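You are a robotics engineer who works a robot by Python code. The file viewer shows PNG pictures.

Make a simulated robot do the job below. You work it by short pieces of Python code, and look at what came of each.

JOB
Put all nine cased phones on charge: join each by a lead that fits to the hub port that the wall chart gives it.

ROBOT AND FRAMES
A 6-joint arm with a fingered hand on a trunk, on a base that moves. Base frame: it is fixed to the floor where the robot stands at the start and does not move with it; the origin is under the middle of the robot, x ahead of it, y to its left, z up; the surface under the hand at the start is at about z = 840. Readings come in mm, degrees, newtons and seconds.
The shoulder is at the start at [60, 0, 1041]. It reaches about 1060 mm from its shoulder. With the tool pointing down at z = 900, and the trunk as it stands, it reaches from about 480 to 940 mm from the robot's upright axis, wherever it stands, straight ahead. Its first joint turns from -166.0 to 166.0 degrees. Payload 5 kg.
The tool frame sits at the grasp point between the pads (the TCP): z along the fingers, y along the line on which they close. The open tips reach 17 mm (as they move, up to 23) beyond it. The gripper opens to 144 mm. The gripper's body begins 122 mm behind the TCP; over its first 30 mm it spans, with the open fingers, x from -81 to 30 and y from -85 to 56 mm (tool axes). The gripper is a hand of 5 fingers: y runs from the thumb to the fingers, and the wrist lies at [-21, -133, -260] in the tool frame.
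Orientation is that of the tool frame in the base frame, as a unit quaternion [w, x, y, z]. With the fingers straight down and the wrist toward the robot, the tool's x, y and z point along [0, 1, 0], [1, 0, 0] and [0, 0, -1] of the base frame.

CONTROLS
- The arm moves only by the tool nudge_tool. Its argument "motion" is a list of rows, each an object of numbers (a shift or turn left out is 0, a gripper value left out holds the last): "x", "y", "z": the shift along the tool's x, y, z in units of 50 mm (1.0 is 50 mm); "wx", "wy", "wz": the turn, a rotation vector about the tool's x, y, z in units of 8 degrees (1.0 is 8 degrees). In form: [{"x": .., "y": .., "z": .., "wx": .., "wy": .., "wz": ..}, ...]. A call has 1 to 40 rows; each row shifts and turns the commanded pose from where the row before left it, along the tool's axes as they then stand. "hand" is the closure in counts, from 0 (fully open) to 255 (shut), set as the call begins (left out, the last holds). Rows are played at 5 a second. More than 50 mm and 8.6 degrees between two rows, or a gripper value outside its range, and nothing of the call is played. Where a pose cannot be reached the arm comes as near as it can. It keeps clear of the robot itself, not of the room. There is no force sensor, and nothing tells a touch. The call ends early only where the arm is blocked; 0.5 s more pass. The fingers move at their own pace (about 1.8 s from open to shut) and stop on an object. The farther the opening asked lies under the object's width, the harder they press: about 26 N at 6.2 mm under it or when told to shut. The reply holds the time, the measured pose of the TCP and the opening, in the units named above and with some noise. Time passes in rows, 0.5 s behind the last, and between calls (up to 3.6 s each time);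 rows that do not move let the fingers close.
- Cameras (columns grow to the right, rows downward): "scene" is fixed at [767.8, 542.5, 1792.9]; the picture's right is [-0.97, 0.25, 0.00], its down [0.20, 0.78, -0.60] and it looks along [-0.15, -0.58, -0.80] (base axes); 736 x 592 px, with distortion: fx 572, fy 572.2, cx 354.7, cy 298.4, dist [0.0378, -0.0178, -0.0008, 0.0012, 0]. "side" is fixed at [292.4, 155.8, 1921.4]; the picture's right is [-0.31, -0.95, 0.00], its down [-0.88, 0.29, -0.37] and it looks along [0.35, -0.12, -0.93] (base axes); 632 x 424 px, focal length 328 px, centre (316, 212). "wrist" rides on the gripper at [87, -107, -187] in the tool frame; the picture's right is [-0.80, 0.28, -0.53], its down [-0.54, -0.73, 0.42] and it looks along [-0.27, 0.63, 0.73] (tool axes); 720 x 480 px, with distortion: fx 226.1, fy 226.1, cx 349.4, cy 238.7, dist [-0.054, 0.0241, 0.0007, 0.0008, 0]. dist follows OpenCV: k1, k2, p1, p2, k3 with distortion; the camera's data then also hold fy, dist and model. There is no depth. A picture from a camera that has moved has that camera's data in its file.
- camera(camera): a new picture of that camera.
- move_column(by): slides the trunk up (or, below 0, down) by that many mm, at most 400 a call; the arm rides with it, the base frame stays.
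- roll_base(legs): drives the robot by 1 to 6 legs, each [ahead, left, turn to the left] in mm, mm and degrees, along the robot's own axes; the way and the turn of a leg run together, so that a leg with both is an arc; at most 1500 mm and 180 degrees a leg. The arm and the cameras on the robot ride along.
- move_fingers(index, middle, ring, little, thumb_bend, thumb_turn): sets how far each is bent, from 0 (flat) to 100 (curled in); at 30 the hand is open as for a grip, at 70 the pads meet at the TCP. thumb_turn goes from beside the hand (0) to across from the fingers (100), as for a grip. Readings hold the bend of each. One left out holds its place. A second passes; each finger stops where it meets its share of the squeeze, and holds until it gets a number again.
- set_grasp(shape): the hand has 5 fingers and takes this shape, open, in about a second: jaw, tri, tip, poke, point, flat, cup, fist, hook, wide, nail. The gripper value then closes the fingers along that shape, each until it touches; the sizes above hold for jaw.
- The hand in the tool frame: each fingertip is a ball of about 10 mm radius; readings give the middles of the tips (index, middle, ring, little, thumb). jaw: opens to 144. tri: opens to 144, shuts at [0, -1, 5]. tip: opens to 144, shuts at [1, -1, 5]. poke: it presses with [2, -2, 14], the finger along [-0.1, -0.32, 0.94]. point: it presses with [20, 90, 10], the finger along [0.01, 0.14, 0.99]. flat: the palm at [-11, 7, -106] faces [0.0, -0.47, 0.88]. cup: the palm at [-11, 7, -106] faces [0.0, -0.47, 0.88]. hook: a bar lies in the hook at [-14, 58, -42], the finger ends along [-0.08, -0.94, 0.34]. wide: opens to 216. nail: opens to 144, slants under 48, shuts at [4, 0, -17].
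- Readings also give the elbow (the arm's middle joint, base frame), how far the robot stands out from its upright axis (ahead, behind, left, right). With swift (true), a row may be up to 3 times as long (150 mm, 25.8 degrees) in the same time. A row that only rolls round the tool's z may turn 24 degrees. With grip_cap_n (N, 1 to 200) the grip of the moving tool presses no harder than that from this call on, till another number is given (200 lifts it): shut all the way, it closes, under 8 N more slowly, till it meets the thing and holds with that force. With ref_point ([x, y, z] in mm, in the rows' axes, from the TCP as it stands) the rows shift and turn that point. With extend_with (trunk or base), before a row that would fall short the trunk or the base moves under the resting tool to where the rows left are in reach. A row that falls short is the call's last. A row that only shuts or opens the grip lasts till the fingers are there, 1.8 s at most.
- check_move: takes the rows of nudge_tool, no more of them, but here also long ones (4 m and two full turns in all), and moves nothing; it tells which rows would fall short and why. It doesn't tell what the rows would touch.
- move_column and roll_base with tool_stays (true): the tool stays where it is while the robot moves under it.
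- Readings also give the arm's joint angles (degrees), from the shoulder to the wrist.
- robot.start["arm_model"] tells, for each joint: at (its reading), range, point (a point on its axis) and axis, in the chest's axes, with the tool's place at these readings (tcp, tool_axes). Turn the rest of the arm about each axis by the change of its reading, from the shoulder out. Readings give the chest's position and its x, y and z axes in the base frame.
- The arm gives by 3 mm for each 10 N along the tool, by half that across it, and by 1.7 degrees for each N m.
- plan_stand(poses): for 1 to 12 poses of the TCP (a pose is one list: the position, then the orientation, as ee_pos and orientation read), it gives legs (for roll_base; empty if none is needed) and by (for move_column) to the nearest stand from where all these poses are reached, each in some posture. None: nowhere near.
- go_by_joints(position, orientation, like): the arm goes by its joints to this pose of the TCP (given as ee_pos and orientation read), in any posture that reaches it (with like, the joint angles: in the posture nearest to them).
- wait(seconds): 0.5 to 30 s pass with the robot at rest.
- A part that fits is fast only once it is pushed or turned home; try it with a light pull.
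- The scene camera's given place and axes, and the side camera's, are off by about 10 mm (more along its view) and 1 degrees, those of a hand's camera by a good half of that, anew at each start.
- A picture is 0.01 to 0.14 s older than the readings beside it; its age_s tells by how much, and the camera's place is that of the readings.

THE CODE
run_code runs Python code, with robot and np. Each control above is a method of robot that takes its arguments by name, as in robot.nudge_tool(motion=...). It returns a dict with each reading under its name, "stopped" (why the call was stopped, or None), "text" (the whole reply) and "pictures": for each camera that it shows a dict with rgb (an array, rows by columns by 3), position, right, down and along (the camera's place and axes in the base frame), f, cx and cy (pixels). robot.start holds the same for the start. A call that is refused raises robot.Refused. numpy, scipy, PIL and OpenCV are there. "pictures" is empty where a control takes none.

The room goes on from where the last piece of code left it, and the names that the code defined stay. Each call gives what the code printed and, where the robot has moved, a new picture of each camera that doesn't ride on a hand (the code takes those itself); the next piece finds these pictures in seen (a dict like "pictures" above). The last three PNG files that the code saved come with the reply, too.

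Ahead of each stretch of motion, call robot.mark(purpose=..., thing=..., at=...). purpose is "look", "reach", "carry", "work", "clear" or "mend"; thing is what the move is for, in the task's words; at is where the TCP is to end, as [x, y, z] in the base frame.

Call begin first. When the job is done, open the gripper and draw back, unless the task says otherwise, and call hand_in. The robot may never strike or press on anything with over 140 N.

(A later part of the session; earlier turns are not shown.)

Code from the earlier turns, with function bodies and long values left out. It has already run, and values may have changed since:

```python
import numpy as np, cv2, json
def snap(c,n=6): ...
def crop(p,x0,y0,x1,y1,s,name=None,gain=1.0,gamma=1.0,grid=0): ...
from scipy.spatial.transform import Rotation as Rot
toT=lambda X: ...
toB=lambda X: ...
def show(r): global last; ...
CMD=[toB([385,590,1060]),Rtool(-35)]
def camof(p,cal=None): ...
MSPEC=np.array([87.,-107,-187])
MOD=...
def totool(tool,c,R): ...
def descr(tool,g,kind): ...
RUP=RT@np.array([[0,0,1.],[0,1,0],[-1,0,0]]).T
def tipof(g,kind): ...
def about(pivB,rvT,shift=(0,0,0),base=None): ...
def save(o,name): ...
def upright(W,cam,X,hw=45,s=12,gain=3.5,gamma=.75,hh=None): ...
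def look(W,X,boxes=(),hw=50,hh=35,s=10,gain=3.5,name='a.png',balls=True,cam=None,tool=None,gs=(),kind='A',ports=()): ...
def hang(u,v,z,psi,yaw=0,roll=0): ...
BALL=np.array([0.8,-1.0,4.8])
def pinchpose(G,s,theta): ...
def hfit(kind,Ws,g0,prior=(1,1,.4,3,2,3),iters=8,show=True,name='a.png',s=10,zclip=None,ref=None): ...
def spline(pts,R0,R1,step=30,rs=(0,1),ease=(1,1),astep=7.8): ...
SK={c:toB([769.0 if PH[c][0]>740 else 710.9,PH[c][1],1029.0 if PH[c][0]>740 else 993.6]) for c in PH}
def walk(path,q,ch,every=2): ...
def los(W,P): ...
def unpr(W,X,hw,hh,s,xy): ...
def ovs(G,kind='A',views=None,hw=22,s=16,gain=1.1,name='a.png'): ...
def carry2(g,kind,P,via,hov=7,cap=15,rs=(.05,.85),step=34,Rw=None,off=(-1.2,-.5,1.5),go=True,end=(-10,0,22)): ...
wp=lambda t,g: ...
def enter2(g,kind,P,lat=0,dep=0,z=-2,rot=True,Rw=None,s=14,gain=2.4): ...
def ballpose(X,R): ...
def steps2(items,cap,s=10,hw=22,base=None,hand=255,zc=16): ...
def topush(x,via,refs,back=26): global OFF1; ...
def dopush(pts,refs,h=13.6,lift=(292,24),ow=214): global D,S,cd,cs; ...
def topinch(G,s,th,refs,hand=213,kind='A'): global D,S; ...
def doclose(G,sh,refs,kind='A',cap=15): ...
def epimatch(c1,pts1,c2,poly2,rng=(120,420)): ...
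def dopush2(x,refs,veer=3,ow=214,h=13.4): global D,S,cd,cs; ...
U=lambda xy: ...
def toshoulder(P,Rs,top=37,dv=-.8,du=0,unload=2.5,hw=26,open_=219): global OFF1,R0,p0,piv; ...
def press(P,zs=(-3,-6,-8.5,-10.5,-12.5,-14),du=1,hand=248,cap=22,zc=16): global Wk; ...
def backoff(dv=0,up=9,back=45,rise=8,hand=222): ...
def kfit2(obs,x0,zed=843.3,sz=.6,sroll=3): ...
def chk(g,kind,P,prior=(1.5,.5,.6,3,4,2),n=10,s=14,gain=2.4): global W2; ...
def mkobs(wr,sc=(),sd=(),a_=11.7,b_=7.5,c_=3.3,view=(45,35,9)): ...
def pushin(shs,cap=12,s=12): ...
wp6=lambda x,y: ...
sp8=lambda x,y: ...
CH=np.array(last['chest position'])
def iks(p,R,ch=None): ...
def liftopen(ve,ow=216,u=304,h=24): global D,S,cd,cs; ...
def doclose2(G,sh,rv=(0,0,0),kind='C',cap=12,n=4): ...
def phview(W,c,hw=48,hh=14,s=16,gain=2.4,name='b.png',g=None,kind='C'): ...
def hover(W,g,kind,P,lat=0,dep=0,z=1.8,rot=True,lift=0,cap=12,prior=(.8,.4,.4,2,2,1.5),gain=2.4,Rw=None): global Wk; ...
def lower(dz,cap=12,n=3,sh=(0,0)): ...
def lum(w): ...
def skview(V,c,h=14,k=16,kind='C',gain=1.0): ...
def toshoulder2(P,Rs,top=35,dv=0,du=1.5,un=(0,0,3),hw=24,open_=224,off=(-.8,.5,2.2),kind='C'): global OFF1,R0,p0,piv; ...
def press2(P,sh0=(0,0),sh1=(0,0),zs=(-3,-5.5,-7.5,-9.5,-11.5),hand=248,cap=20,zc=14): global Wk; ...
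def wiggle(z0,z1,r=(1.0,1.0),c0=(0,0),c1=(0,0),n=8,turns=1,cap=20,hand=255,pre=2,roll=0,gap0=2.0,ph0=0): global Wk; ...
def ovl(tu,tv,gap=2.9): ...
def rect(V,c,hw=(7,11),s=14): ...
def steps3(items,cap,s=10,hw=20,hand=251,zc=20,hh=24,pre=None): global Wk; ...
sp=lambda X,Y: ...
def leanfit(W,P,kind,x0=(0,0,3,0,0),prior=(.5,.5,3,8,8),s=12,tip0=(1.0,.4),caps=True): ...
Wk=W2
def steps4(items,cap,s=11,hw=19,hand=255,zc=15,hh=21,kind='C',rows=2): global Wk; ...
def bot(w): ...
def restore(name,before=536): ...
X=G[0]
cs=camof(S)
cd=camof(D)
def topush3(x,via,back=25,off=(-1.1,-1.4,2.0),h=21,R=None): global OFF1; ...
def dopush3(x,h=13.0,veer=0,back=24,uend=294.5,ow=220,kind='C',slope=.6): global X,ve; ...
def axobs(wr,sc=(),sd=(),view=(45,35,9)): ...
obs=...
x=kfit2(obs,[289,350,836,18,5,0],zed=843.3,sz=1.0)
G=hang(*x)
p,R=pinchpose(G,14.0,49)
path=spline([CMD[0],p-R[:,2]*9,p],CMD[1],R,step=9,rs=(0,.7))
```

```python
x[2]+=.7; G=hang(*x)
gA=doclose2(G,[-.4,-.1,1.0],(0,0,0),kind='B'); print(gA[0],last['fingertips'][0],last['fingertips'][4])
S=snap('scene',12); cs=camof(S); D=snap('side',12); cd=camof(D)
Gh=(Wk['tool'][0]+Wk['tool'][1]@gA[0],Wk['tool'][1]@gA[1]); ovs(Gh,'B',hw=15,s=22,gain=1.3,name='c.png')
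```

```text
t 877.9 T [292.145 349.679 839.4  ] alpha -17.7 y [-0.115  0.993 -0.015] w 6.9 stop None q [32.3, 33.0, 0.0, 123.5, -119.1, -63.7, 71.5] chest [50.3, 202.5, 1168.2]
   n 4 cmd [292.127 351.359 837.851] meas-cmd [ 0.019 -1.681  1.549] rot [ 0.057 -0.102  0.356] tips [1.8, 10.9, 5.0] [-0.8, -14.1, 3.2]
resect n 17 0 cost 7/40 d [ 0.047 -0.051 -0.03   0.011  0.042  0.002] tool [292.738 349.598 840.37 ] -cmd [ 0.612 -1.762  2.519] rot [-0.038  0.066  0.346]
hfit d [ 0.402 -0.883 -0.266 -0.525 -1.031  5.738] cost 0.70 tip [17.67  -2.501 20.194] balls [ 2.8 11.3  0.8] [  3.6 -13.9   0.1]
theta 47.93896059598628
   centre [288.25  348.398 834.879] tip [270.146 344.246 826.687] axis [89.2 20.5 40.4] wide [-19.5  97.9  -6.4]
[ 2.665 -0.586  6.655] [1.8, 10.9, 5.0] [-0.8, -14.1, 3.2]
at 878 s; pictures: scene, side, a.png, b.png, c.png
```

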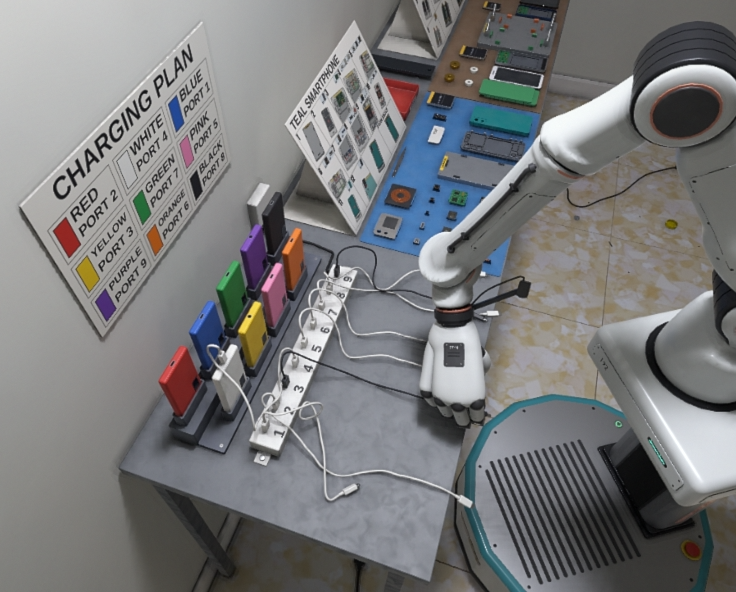

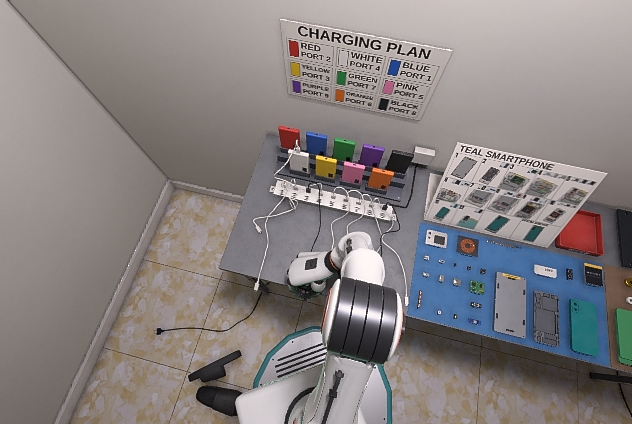

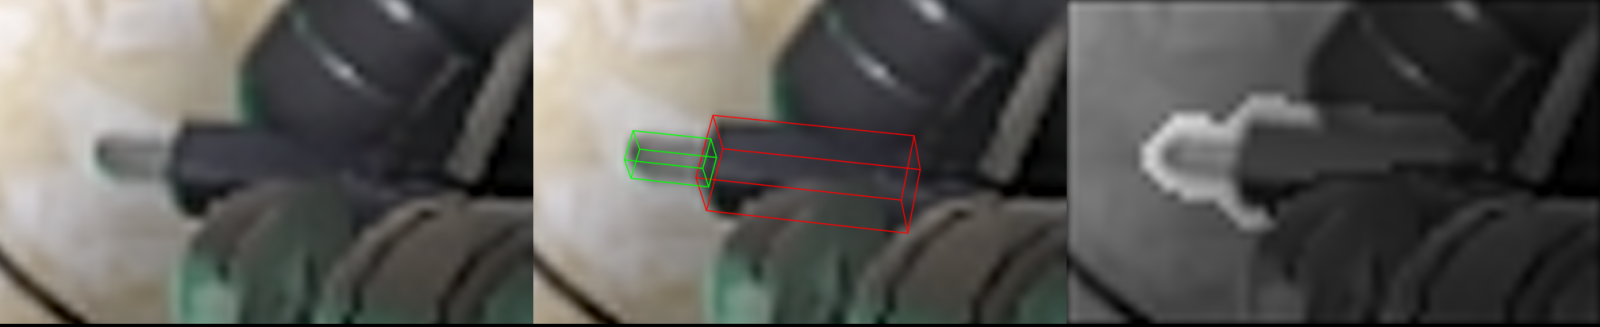

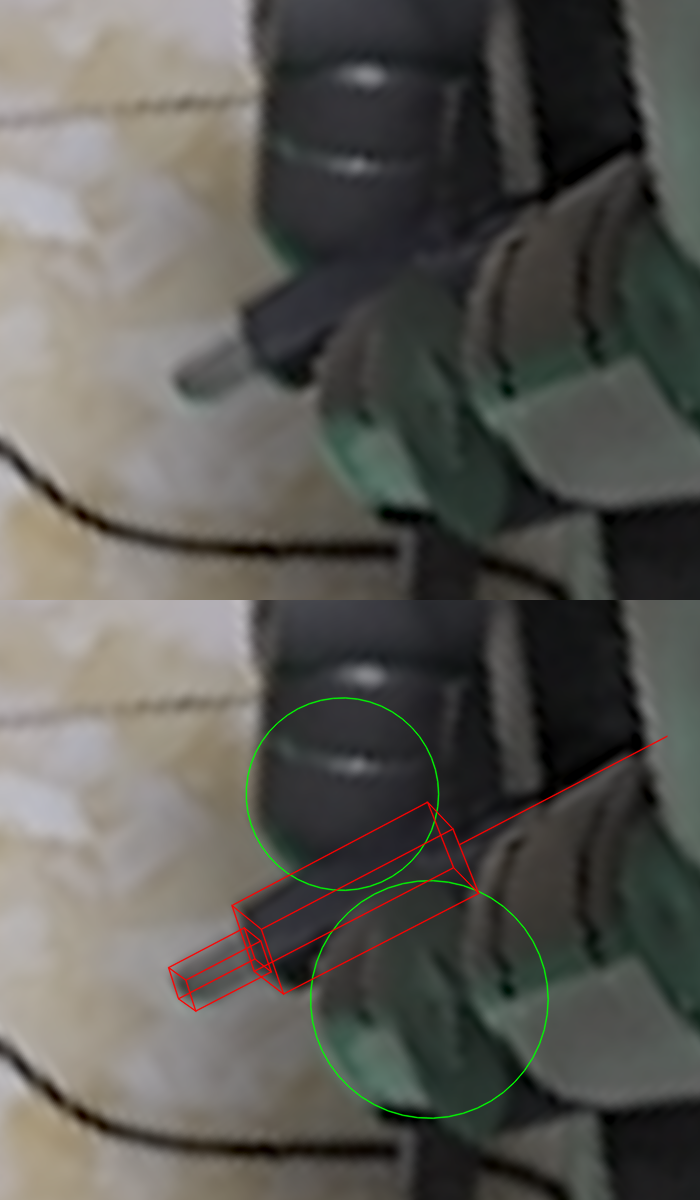

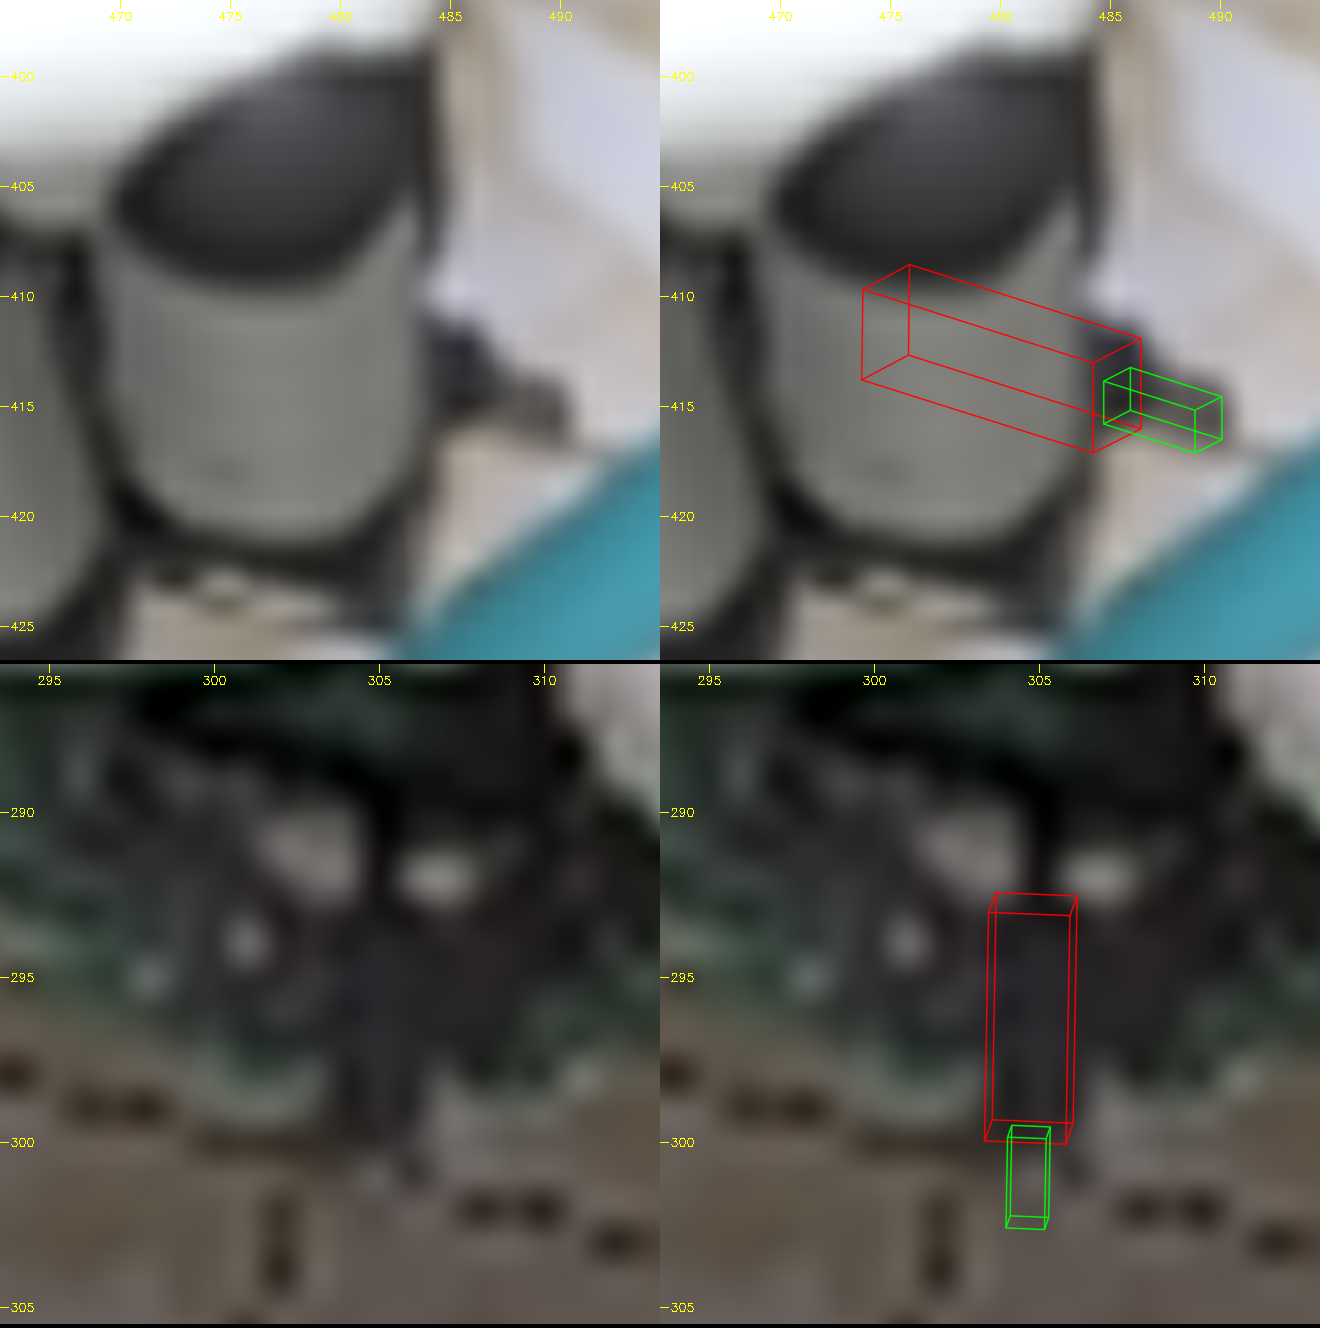

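```python
def nearer(g,d):
    l=g[0]-MSPEC; l=l/np.linalg.norm(l); return (g[0]-l*d,g[1])
print(MSPEC)
gA=nearer(gA,1.3); print(gA[0],tipof(gA,'B'))
P=SK['yellow']
via=[(296,349,885),(420,385,1010),(590,398,1065)]
path=carry2(gA,'B',P,via,rs=(.12,.85),cap=12,off=(-.6,.2,2.0),hov=7,end=(-14,2,24),go=False)
print(toT(path[-1][1].T).round(2))
```

```text
[  87. -107. -187.]
[ 3.129 -1.171  5.591] [18.133 -3.086 19.13 ]
   0 [292. 350. 852.] [  33.   31.  124. -119.  -65.   73.] e0.00 s0.42 st2 {'slab': 6}
   2 [298. 349. 889.] [  33.   26.  124. -120.  -69.   79.] e0.00 s0.43 st3 {'slab': 35, 'cords': 118}
   4 [325. 358. 931.] [  32.   20.  123. -119.  -71.   81.] e0.00 s0.44 st3 {'slab': 76, 'cords': 110}
   6 [366. 371. 972.] [  31.   14.  123. -117.  -69.   78.] e0.00 s0.43 st3 {'slab': 116, 'cords': 101}
   8 [ 418.  384. 1009.] [  31.    9.  122. -113.  -63.   71.] e0.00 s0.39 st4 {'cords': 108}
   10 [ 477.  395. 1039.] [  30.    8.  121. -107.  -55.   58.] e0.00 s0.34 st7 {'cords': 82}
   12 [ 540.  399. 1058.] [ 30.  10. 120. -96. -48.  41.] e0.00 s0.29 st9 {'cords': 88}
   14 [ 601.  397. 1066.] [ 31.  15. 116. -82. -46.  23.] e0.00 s0.26 st9 {'ph': 104, 'cords': 96}
   16 [ 655.  392. 1064.] [ 32.  21. 111. -74. -47.  13.] e0.00 s0.26 st3 {'ph': 64, 'ph2': 91, 'cords': 96}
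   18 [ 695.  386. 1050.] [ 32.  28. 103. -76. -47.  15.] e0.00 s0.26 st3 {'ph': 35, 'ph2': 49, 'cords': 86}
   20 [ 709.  384. 1025.] [ 33.  32. 100. -74. -48.  12.] e0.00 s0.26 st2 {'ph': 11, 'ph2': 31, 'cords': 68}
  min {'slab': 6, 'leg': 201, 'slip': 808, 'hub': 150, 'ph': 11, 'wall': 131, 'ph2': 31, 'cords': 68, 'base': 542, 'floor': 861}
   rows 21 jstep 9 smin 0.26 [  30.    8.  100. -120.  -71.   12.] [ 33.  32. 125. -74. -46.  81.] cam z 1058
[[-0.67  0.06 -0.74]
 [-0.01  1.    0.09]
 [ 0.74  0.07 -0.67]]
at 878 s; pictures: none, as the robot has not moved
```

```python
gB=carry2(gA,'B',P,via,rs=(.12,.85),cap=12,off=(-.6,.2,2.0),hov=7,end=(-14,2,24))
print(gB[0],last['fingertips'][0],last['fingertips'][4])
o,pr,sc=upright(Wk,Wk['camr'],P+[0,0,10],hw=90,hh=75,s=6,gain=2.4); save(o,'c.png')
```

```text
min {'slab': 6, 'leg': 201, 'slip': 808, 'hub': 150, 'ph': 11, 'wall': 131, 'ph2': 31, 'cords': 68, 'base': 542, 'floor': 861}
   rows 21 jstep 9 smin 0.26 [  30.    8.  100. -120.  -71.   12.] [ 33.  32. 125. -74. -46.  81.] cam z 1058
t 882.5 T [ 710.602  383.765 1027.1  ] alpha 47.9 y [-0.013  0.995  0.1  ] w 3.9 stop None q [32.7, 31.8, 0.0, 100.2, -74.1, -48.0, 13.0] chest [51.1, 202.5, 1168.1]
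   n 22 cmd [ 709.439  384.243 1025.052] meas-cmd [ 1.163 -0.477  2.048] rot [0.299 0.196 0.2  ] tips [2.4, 11.2, 6.1] [1.1, -13.8, 4.7]
resect n 8 8 cost 37/184 d [ 0.469 -0.515  0.497  0.037 -0.112  0.047] tool [ 709.8    384.182 1027.199] -cmd [ 0.36  -0.061  2.148] rot [0.071 0.144 0.256]
hfit d [-0.488  0.13   0.427  0.107  3.374 -1.172] cost 0.45 tip [19.587 -2.57  18.264] balls [ 1.7 12.2 -1.1] [  1.7 -12.9  -1.1]
   centre [ 711.419  383.755 1020.555] tip [ 710.171  384.189 1000.298] axis [ 6.1 -2.1 99.8] wide [ -0.6 100.    2.2]
   tip-target [-0.73  0.32  6.7 ]
[ 3.784 -1.083  5.609] [2.4, 11.2, 6.1] [1.1, -13.8, 4.7]
at 883 s; pictures: scene, side, a.png, b.png, c.png
```

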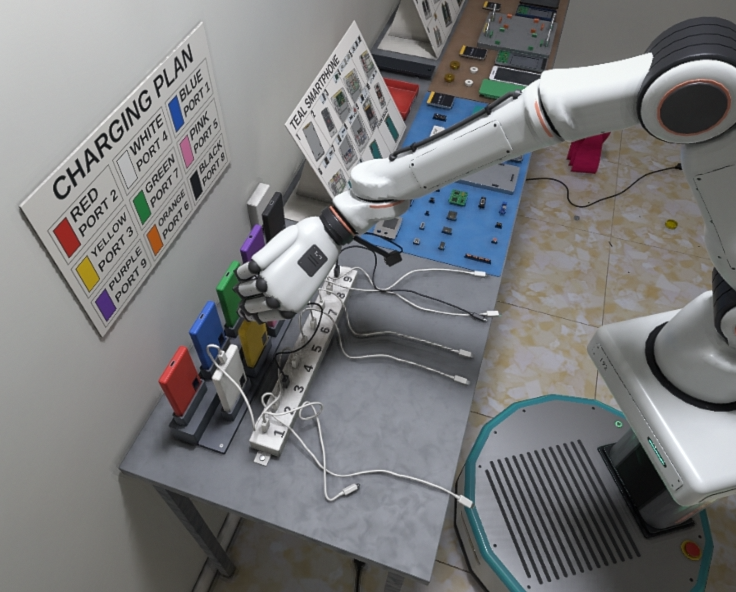

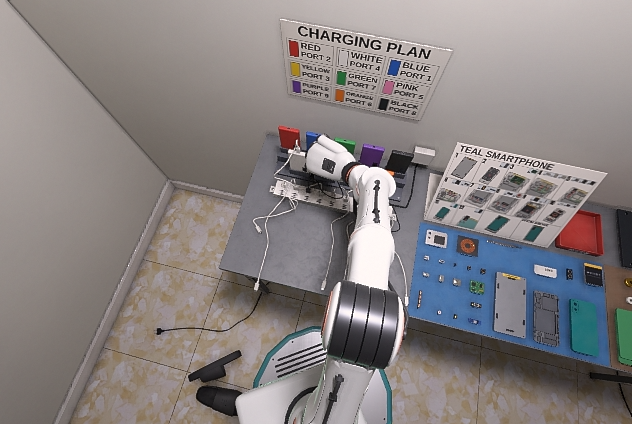

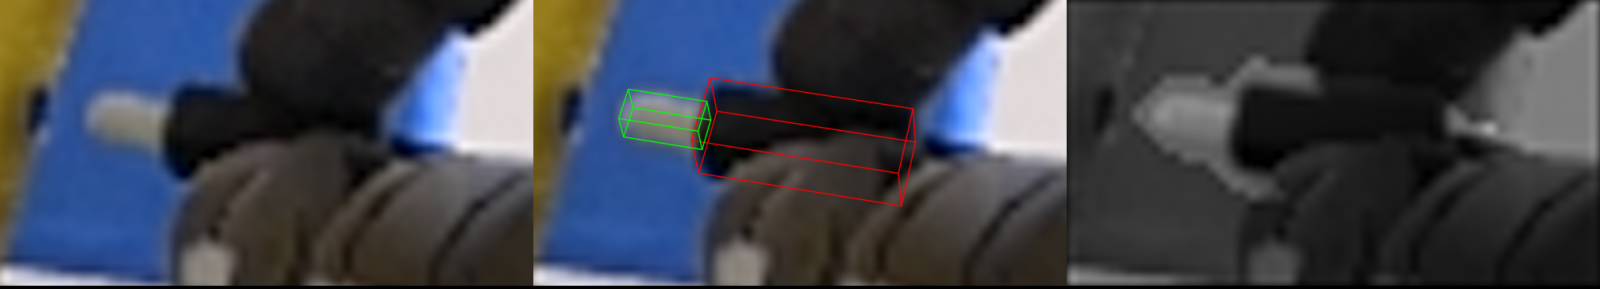

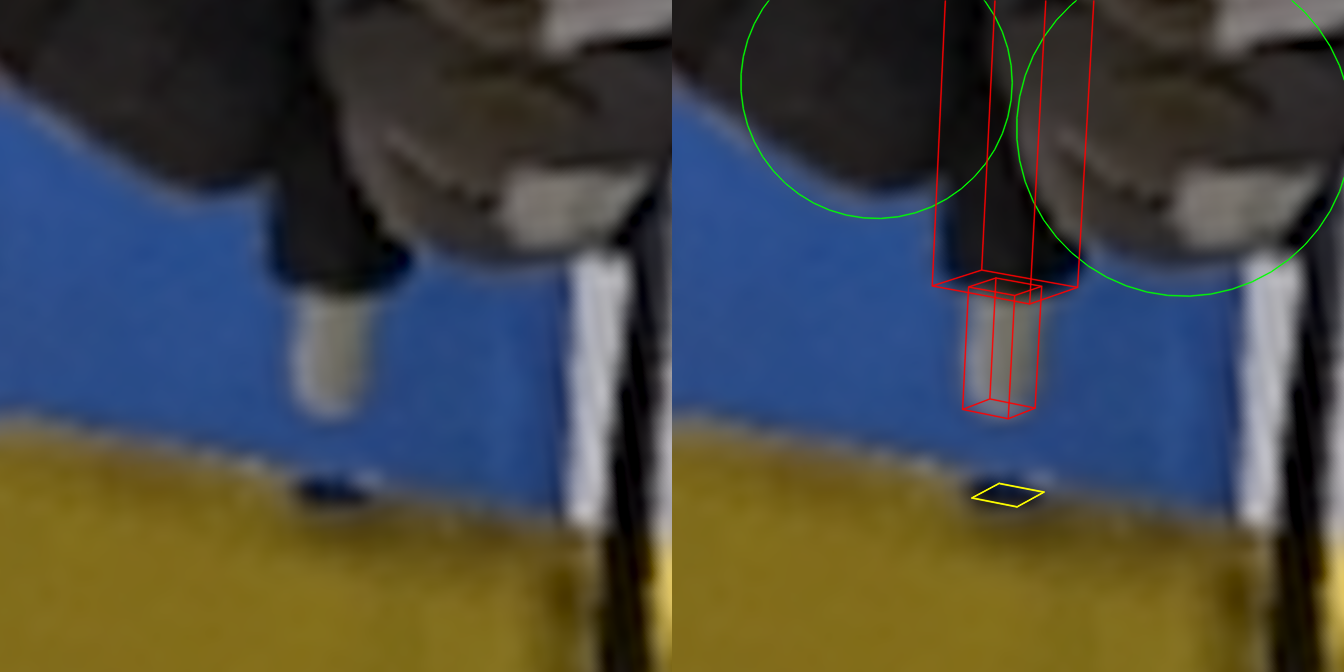

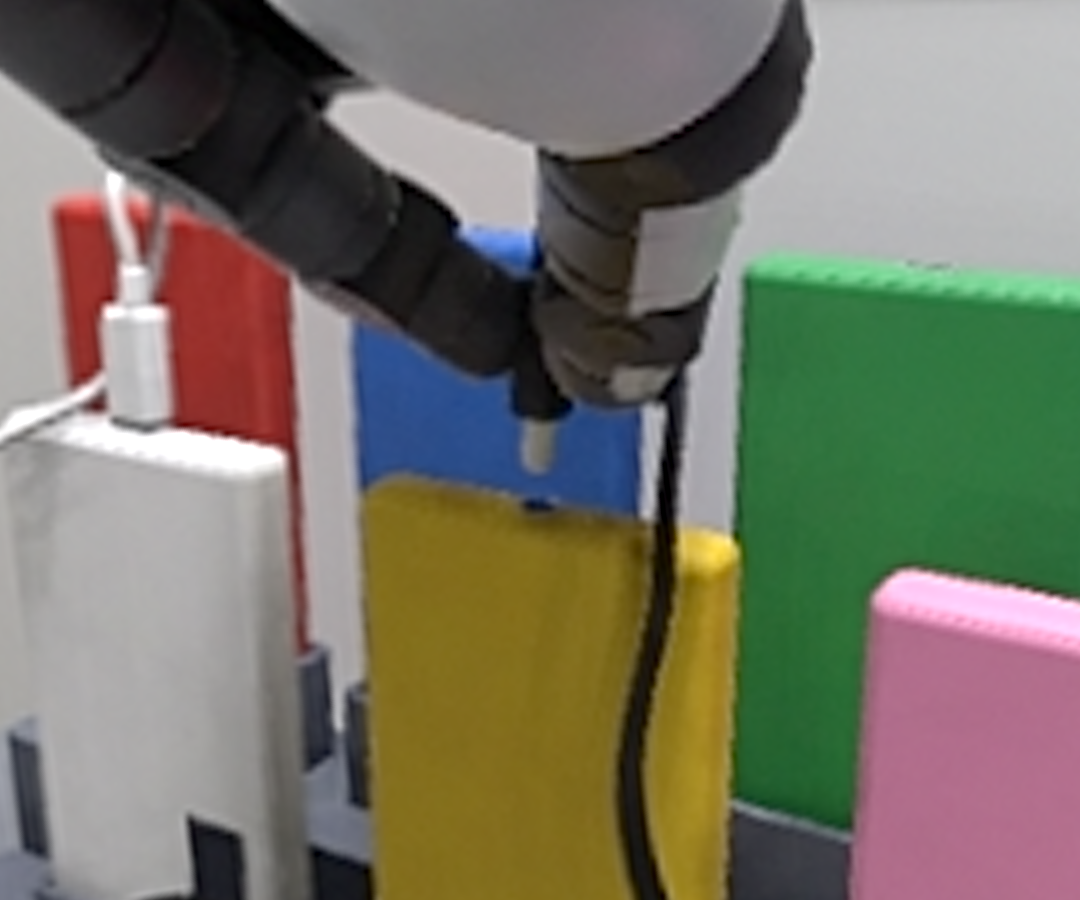

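```python
Rw=Rot.from_rotvec(toB(np.radians([0,.8,0]))).as_matrix()@RUP
gB=hover(Wk,gB,'B',P,lat=-.15,dep=.2,z=2.0,Rw=Rw,prior=(.8,.4,.3,2,1.5,1.5),gain=2.8)
V=snap('scene',12); uv=np.ravel(camof(V).proj(P)); save(crop(V,int(uv[0])-30,int(uv[1])-30,int(uv[0])+30,int(uv[1])+30,12,gain=1.4),'b.png')
```

```text
rows 3 jstep 4 smin 0.26 [ 32.  31. 102. -71. -47.   5.] [ 32.  32. 103. -69. -46.   9.] cam z 1064
t 883.4 T [ 710.291  385.351 1021.6  ] alpha 50.6 y [-0.014  0.998  0.069] w 4.1 stop None q [32.1, 31.5, 0.0, 102.4, -69.3, -46.7, 5.2] chest [51.0, 202.5, 1168.1]
   n 3 cmd [ 708.988  384.743 1020.3  ] meas-cmd [1.303 0.608 1.3  ] rot [-0.183  0.055  0.327] tips [2.4, 11.2, 6.1] [-1.0, -12.5, 4.1]
resect n 7 8 cost 47/179 d [ 0.843 -0.893 -0.712  0.116 -0.091  0.097] tool [ 708.954  384.319 1021.989] -cmd [-0.034 -0.424  1.69 ] rot [-0.089  0.138  0.386]
hfit d [ 0.555 -0.271 -0.106 -0.065 -0.464  0.821] cost 0.65 tip [18.956 -3.094 18.096] balls [ 1.3 12.5 -1. ] [  3.1 -11.5  -1.9]
   centre [ 711.     383.457 1015.996] tip [710.886 383.113 995.699] axis [  0.6   1.7 100. ] wide [ -0.1 100.   -1.7]
   tip-target [-0.01 -0.76  2.1 ] lat 0.64 dep -0.40 w 4.1
at 884 s; pictures: scene, side, a.png, b.png
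```

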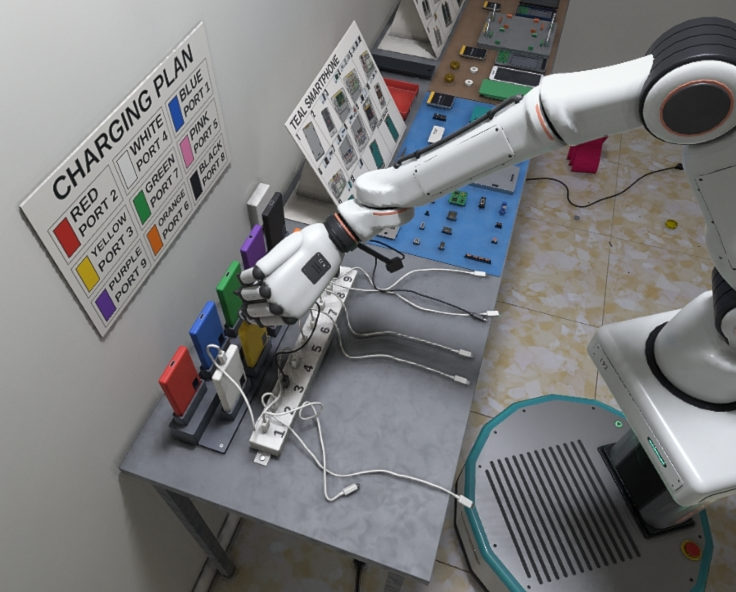

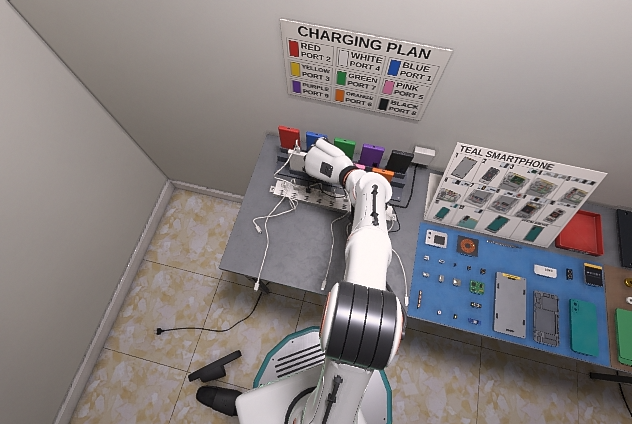

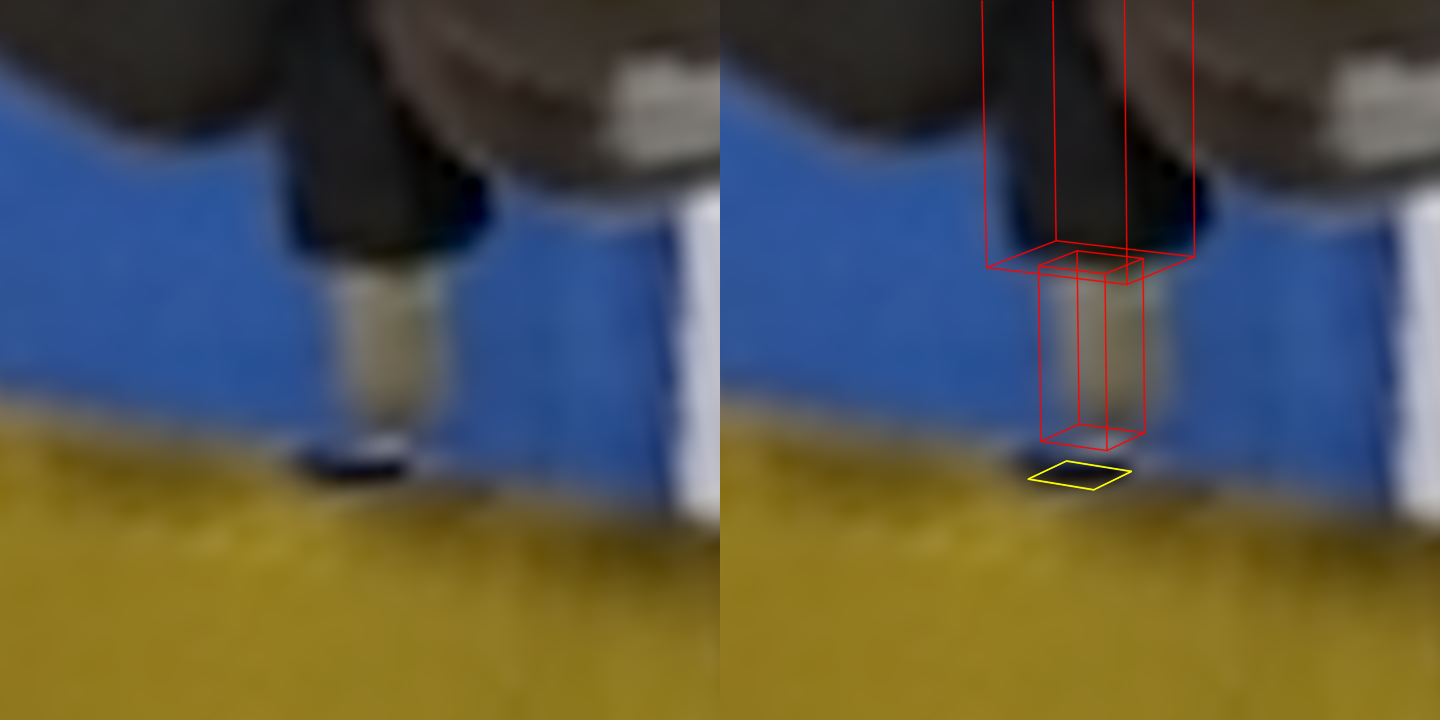

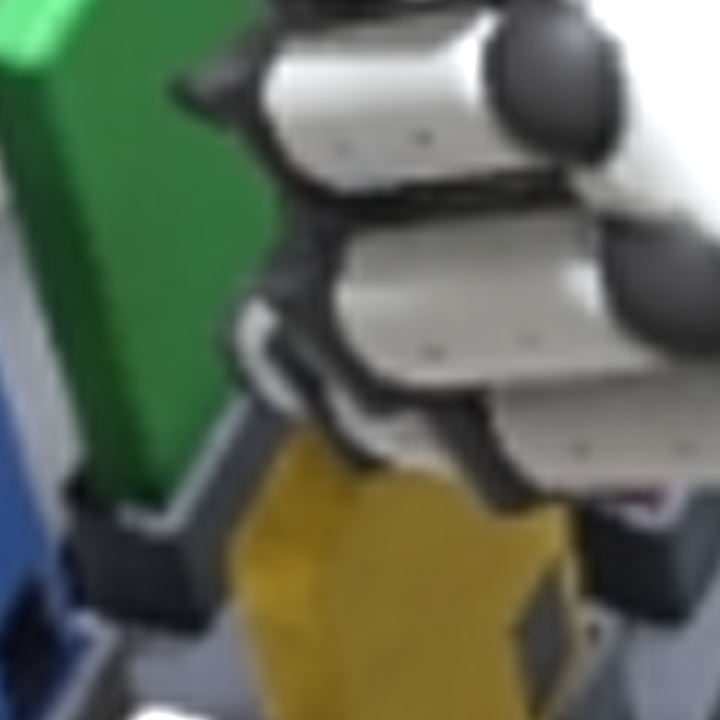

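```python
for pr_ in [(1.5,1.5,.5,5,3,6),(1.5,1.5,1.5,8,6,6)]:
    gt=hfit('B',[Wk],gB,prior=pr_,s=12,iters=14,zclip=P[2],show=False); descr(Wk['tool'],gt,'B')
    d,rt=los(Wk,P); t=toT(Wk['tool'][0]+Wk['tool'][1]@tipof(gt,'B')-P); print(t.round(2),'lat %.2f dep %.2f'%(t@rt,t@d))
look(Wk,P+[0,0,18],hw=24,hh=28,s=14,gain=4.0,gs=[gt],tool=Wk['tool'],cam=Wk['camr'],ports=[P],name='a.png',kind='B')
o,pr,sc=upright(Wk,Wk['camr'],P+[0,0,10],hw=90,hh=75,s=6,gain=2.6); save(o,'c.png'); print(Wk['read']['fingertips'])
```

```text
hfit d [ 0.329 -0.343 -0.044 -0.682 -0.34   0.907] cost 0.44 tip [18.558 -3.729 17.969] balls [ 1.2 12.8 -0.8] [  2.6 -11.2  -2. ]
   centre [ 711.046  383.12  1016.33 ] tip [711.051 382.454 996.041] axis [-0.   3.3 99.9] wide [ 1.1 99.9 -3.3]
[ 0.15 -1.42  2.44] lat 1.30 dep -0.58
hfit d [ 0.256 -0.144 -0.368 -0.863 -1.398  0.595] cost 0.44 tip [18.186 -3.44  18.574] balls [ 1.1 12.6 -0.4] [  2.7 -11.3  -1.8]
   centre [ 711.37   383.317 1016.253] tip [711.749 382.76  995.964] axis [-1.9  2.7 99.9] wide [  1.4 100.   -2.7]
[ 0.85 -1.11  2.36] lat 1.39 dep 0.17
[[2.4, 11.2, 6.1], [-11.8, -3.3, -82.3], [-36.3, -5.4, -92.4], [-52.6, -7.9, -100.7], [-1.0, -12.5, 4.1]]
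at 884 s; pictures: a.png, c.png
```

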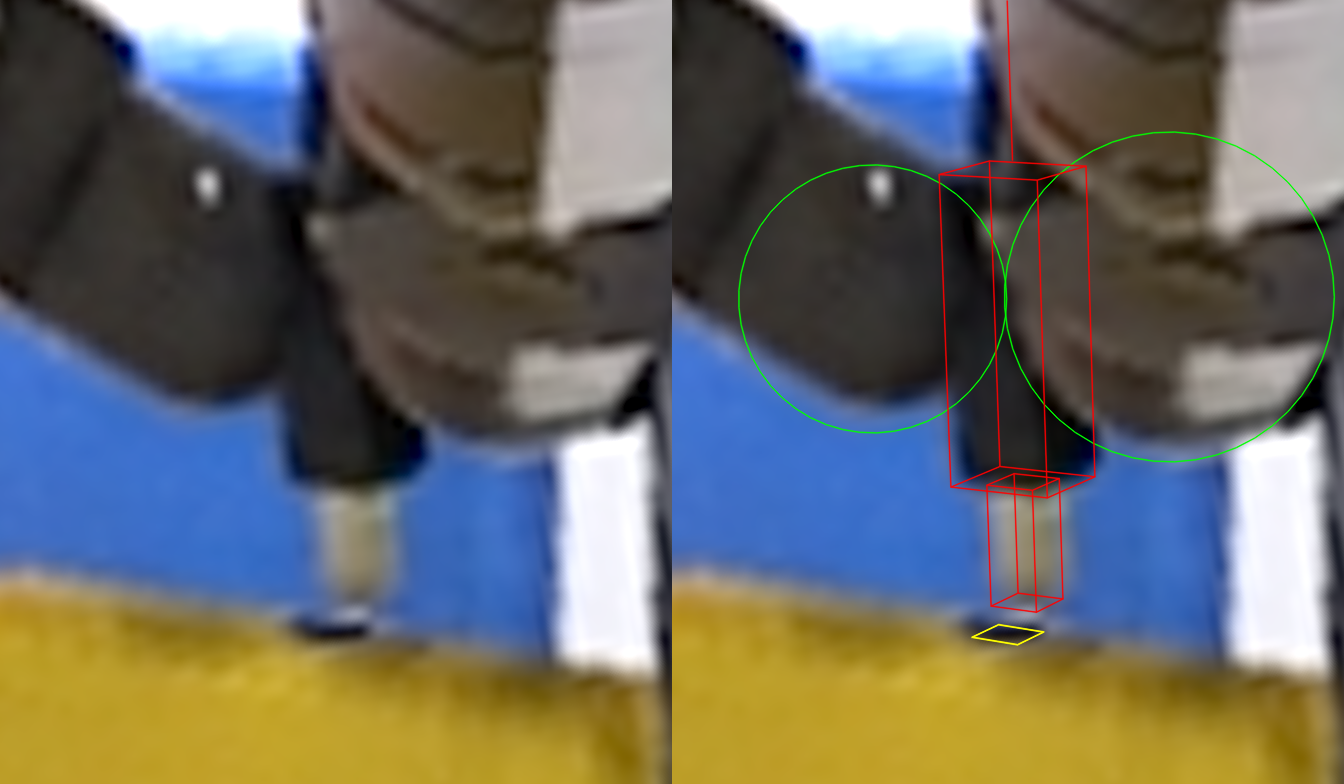

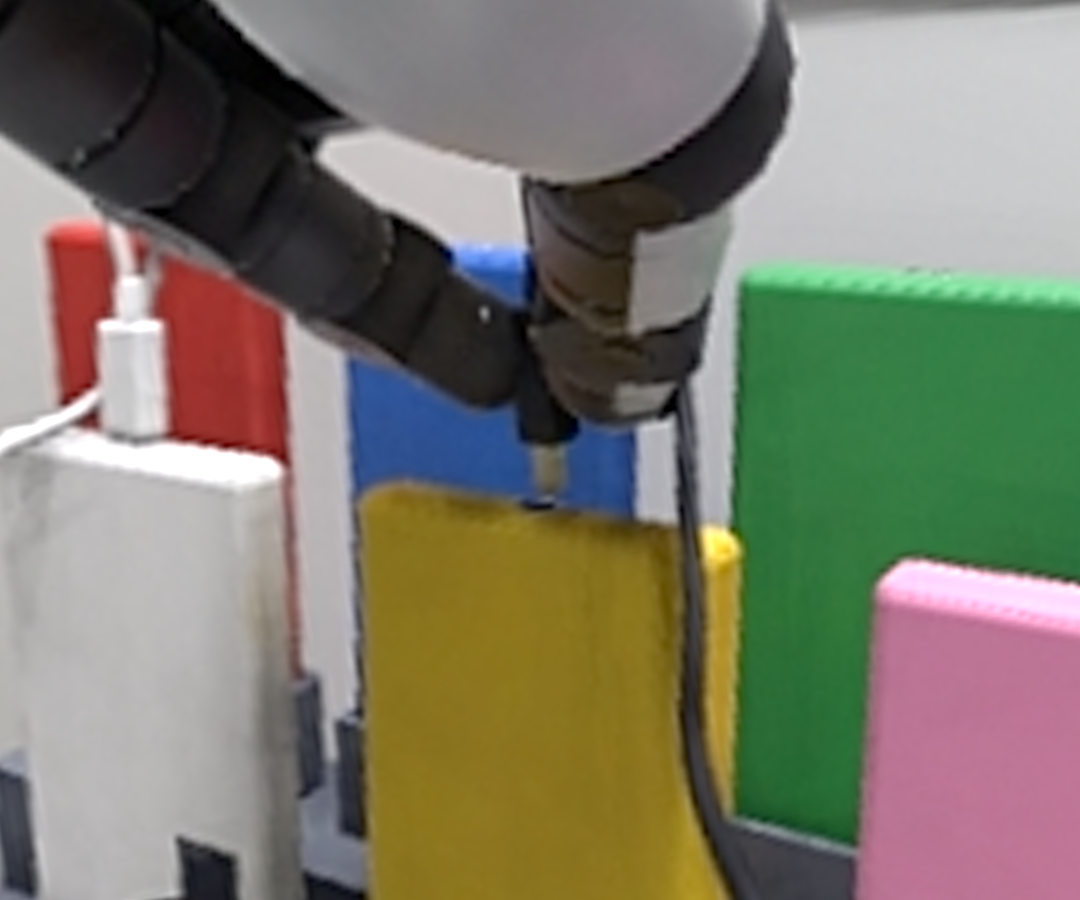

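```python
def wrot(W,g,rv,sh=(0,0,0),pv=None):
    """turn the in-hand estimate in the table frame about the pinch"""
    pt,R=W['tool']; c=pt+R@g[0]; Rg=R@g[1]; pv=pt+R@BALL if pv is None else pv
    return totool(W['tool'],*about(pv,rv,sh,(c,Rg)))
gt2=wrot(Wk,gt,(-1.6,.5,0)); descr(Wk['tool'],gt2,'B')
look(Wk,P+[0,0,18],hw=24,hh=28,s=14,gain=4.0,gs=[gt2],tool=Wk['tool'],cam=Wk['camr'],ports=[P],name='b.png',kind='B',balls=False)
gB=hover(Wk,gt2,'B',P,lat=-.25,dep=.1,z=1.8,prior=(1.2,1.0,.4,3,2,4),gain=3.2); print(last['fingertips'][0],last['fingertips'][4])
```

```text
centre [ 711.352  383.262 1016.269] tip [711.555 382.138 996.002] axis [-1.   5.5 99.8] wide [ 1.4 99.8 -5.5]
   rows 2 jstep 4 smin 0.28 [ 33.  33. 102. -67. -51.   7.] [ 33.  33. 102. -67. -51.   7.] cam z 1059
t 884.1 T [ 710.81   384.733 1021.2  ] alpha 50.2 y [-0.02   0.992  0.122] w 4.1 stop None q [33.1, 32.5, 0.0, 101.8, -67.9, -50.4, 7.2] chest [51.0, 202.4, 1168.1]
   n 2 cmd [ 708.544  385.268 1019.804] meas-cmd [ 2.266 -0.535  1.396] rot [-0.321  0.084  0.022] tips [2.4, 11.2, 6.1] [-1.0, -12.5, 4.1]
resect n 8 8 cost 47/168 d [ 0.727 -0.463 -0.251 -0.03  -0.125  0.009] tool [ 709.155  385.278 1021.568] -cmd [0.611 0.009 1.764] rot [-0.214  0.172  0.106]
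hfit d [-0.06   0.115 -0.01   0.053 -0.277 -0.097] cost 0.44 tip [18.241 -3.917 18.501] balls [ 1.5 12.5 -0.5] [  2.4 -11.5  -1.8]
   centre [ 711.507  384.661 1015.713] tip [711.585 384.65  995.413] axis [ -0.4   0.1 100. ] wide [  0.4 100.   -0.1]
   tip-target [0.68 0.78 1.81] lat -0.33 dep 0.98 w 4.1
[2.4, 11.2, 6.1] [-1.0, -12.5, 4.1]
at 884 s; pictures: scene, side, b.png, a.png
```

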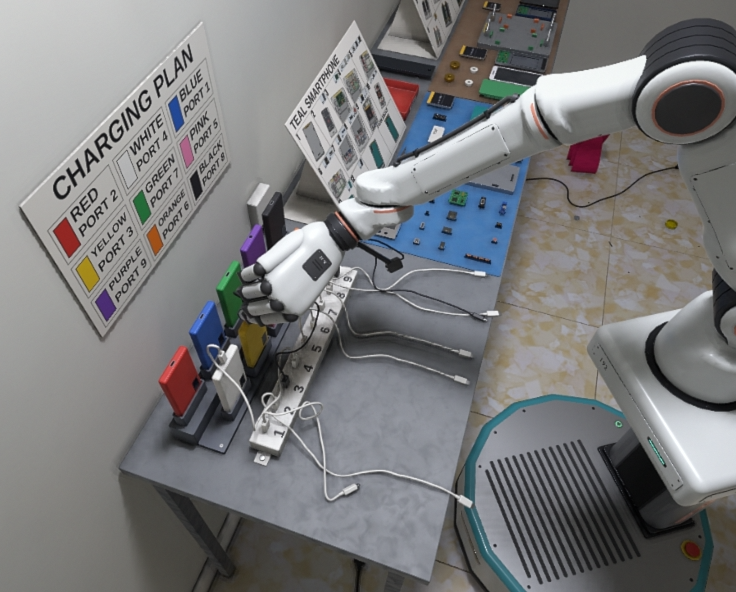

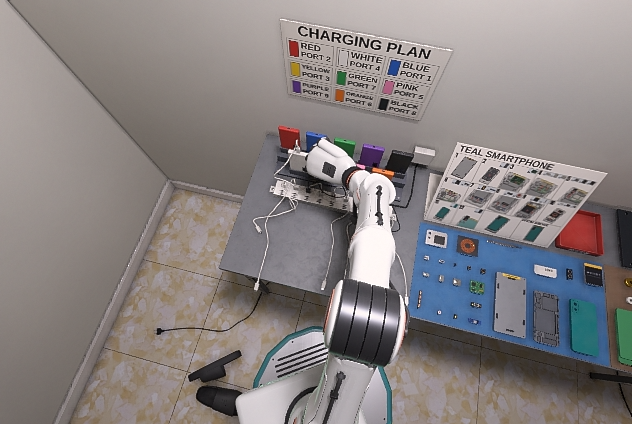

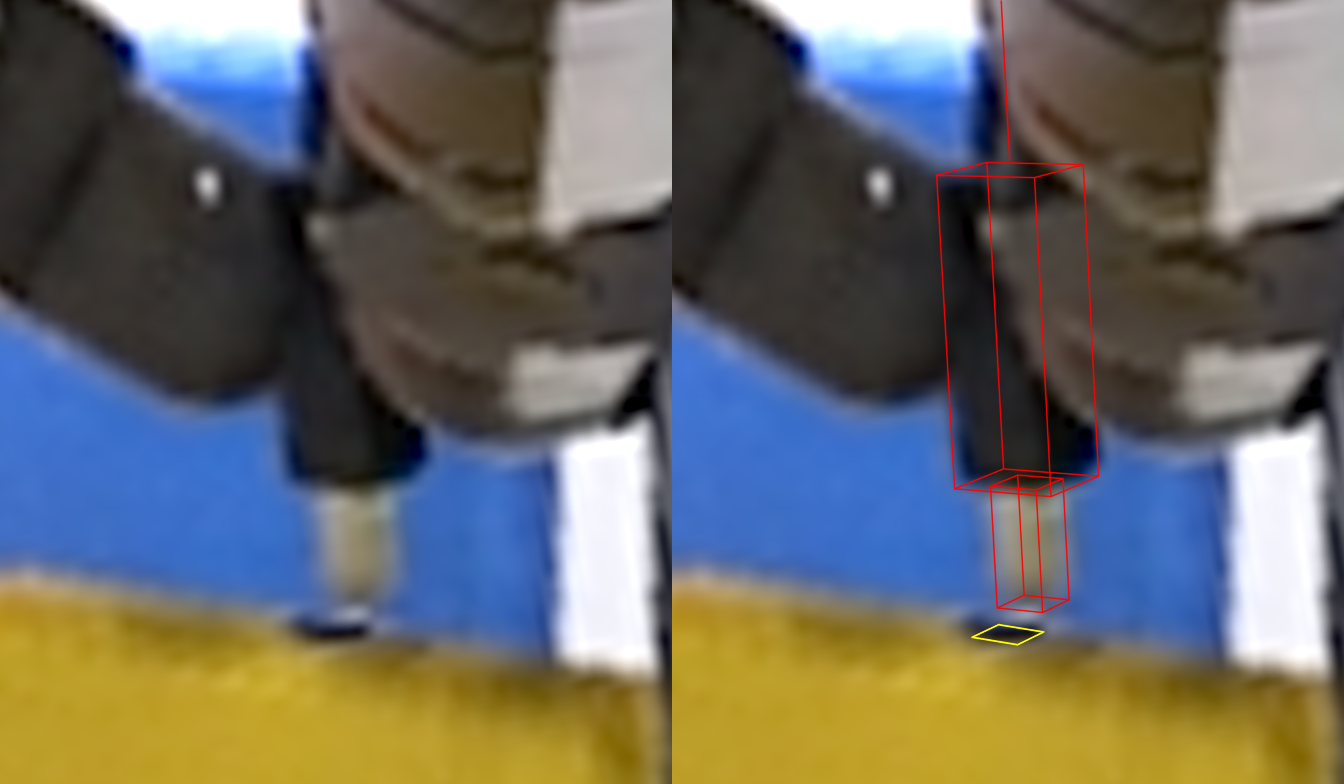

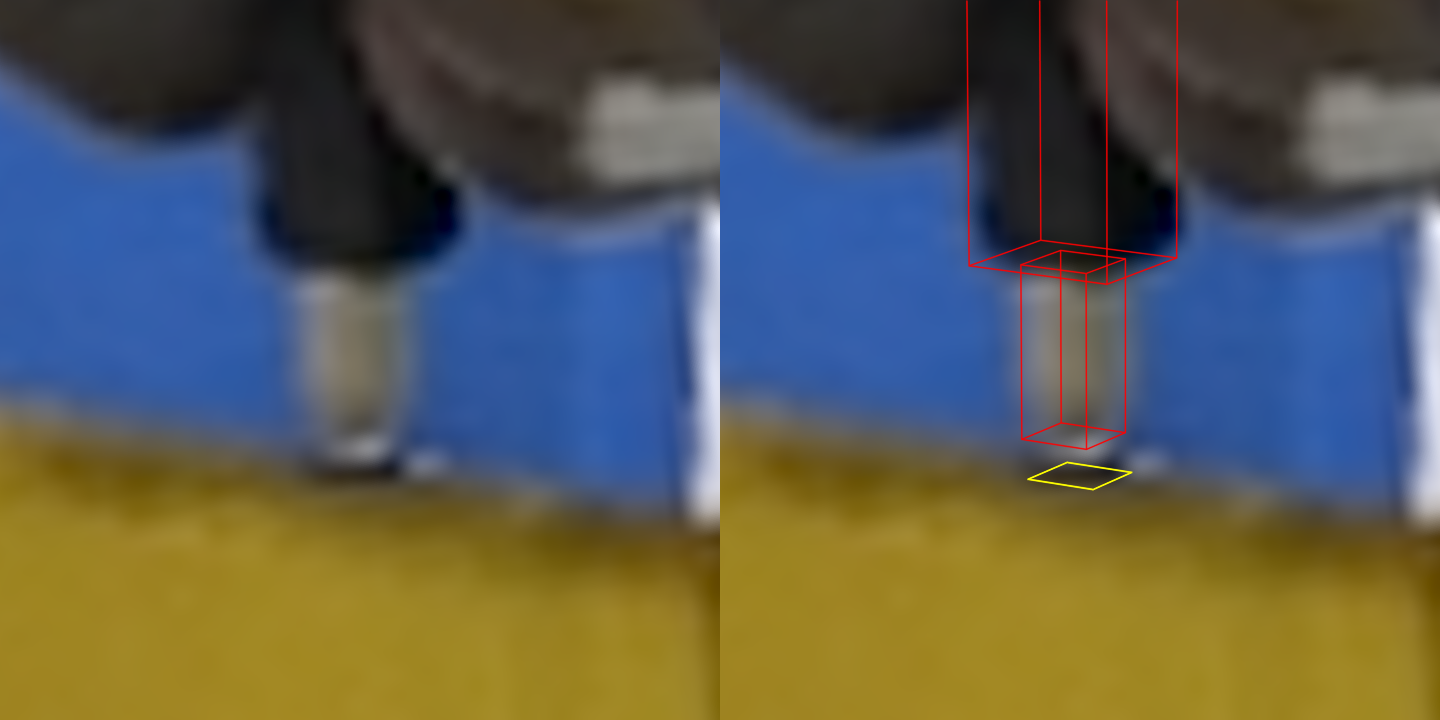

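```python
d,rt=los(Wk,P); sh=-d*.6+rt*.1
lower(5.2,sh=sh[:2],n=4); g3=chk(gB,'B',P,prior=(1.5,1,.5,3,3,4),gain=3.2); print(last['fingertips'][0],last['fingertips'][4])
```

```text
rows 5 jstep 1 smin 0.28 [ 33.  33. 102. -67. -51.   6.] [ 33.  33. 102. -67. -51.   7.] cam z 1054
t 885.2 T [ 707.763  385.026 1018.2  ] alpha 50.4 y [-0.021  0.992  0.123] w 4.1 stop None q [33.2, 32.8, 0.0, 102.1, -67.2, -50.6, 6.4] chest [50.7, 202.6, 1168.1]
   n 5 cmd [ 708.081  384.874 1014.604] meas-cmd [-0.318  0.152  3.596] rot [-0.246 -0.16   0.004] tips [2.4, 11.2, 6.1] [-1.0, -12.5, 4.1]
resect n 8 7 cost 56/161 d [ 1.152 -1.685  0.57   0.004 -0.09   0.038] tool [ 707.693  384.771 1017.946] -cmd [-0.388 -0.103  3.342] rot [-0.273  0.026  0.1  ]
hfit d [ 0.554  0.13  -0.098  0.004 -0.42   1.419] cost 0.37 tip [17.627 -4.223 18.291] balls [ 1.3 12.4 -0.4] [  1.6 -11.6  -1.7]
   centre [ 710.154  384.278 1012.652] tip [710.431 383.743 992.361] axis [ -1.4   2.6 100. ] wide [  0.4 100.   -2.6]
tip-P [-0.469 -0.128 -1.239] w 4.1
[2.4, 11.2, 6.1] [-1.0, -12.5, 4.1]
at 885 s; pictures: scene, side, a.png
```

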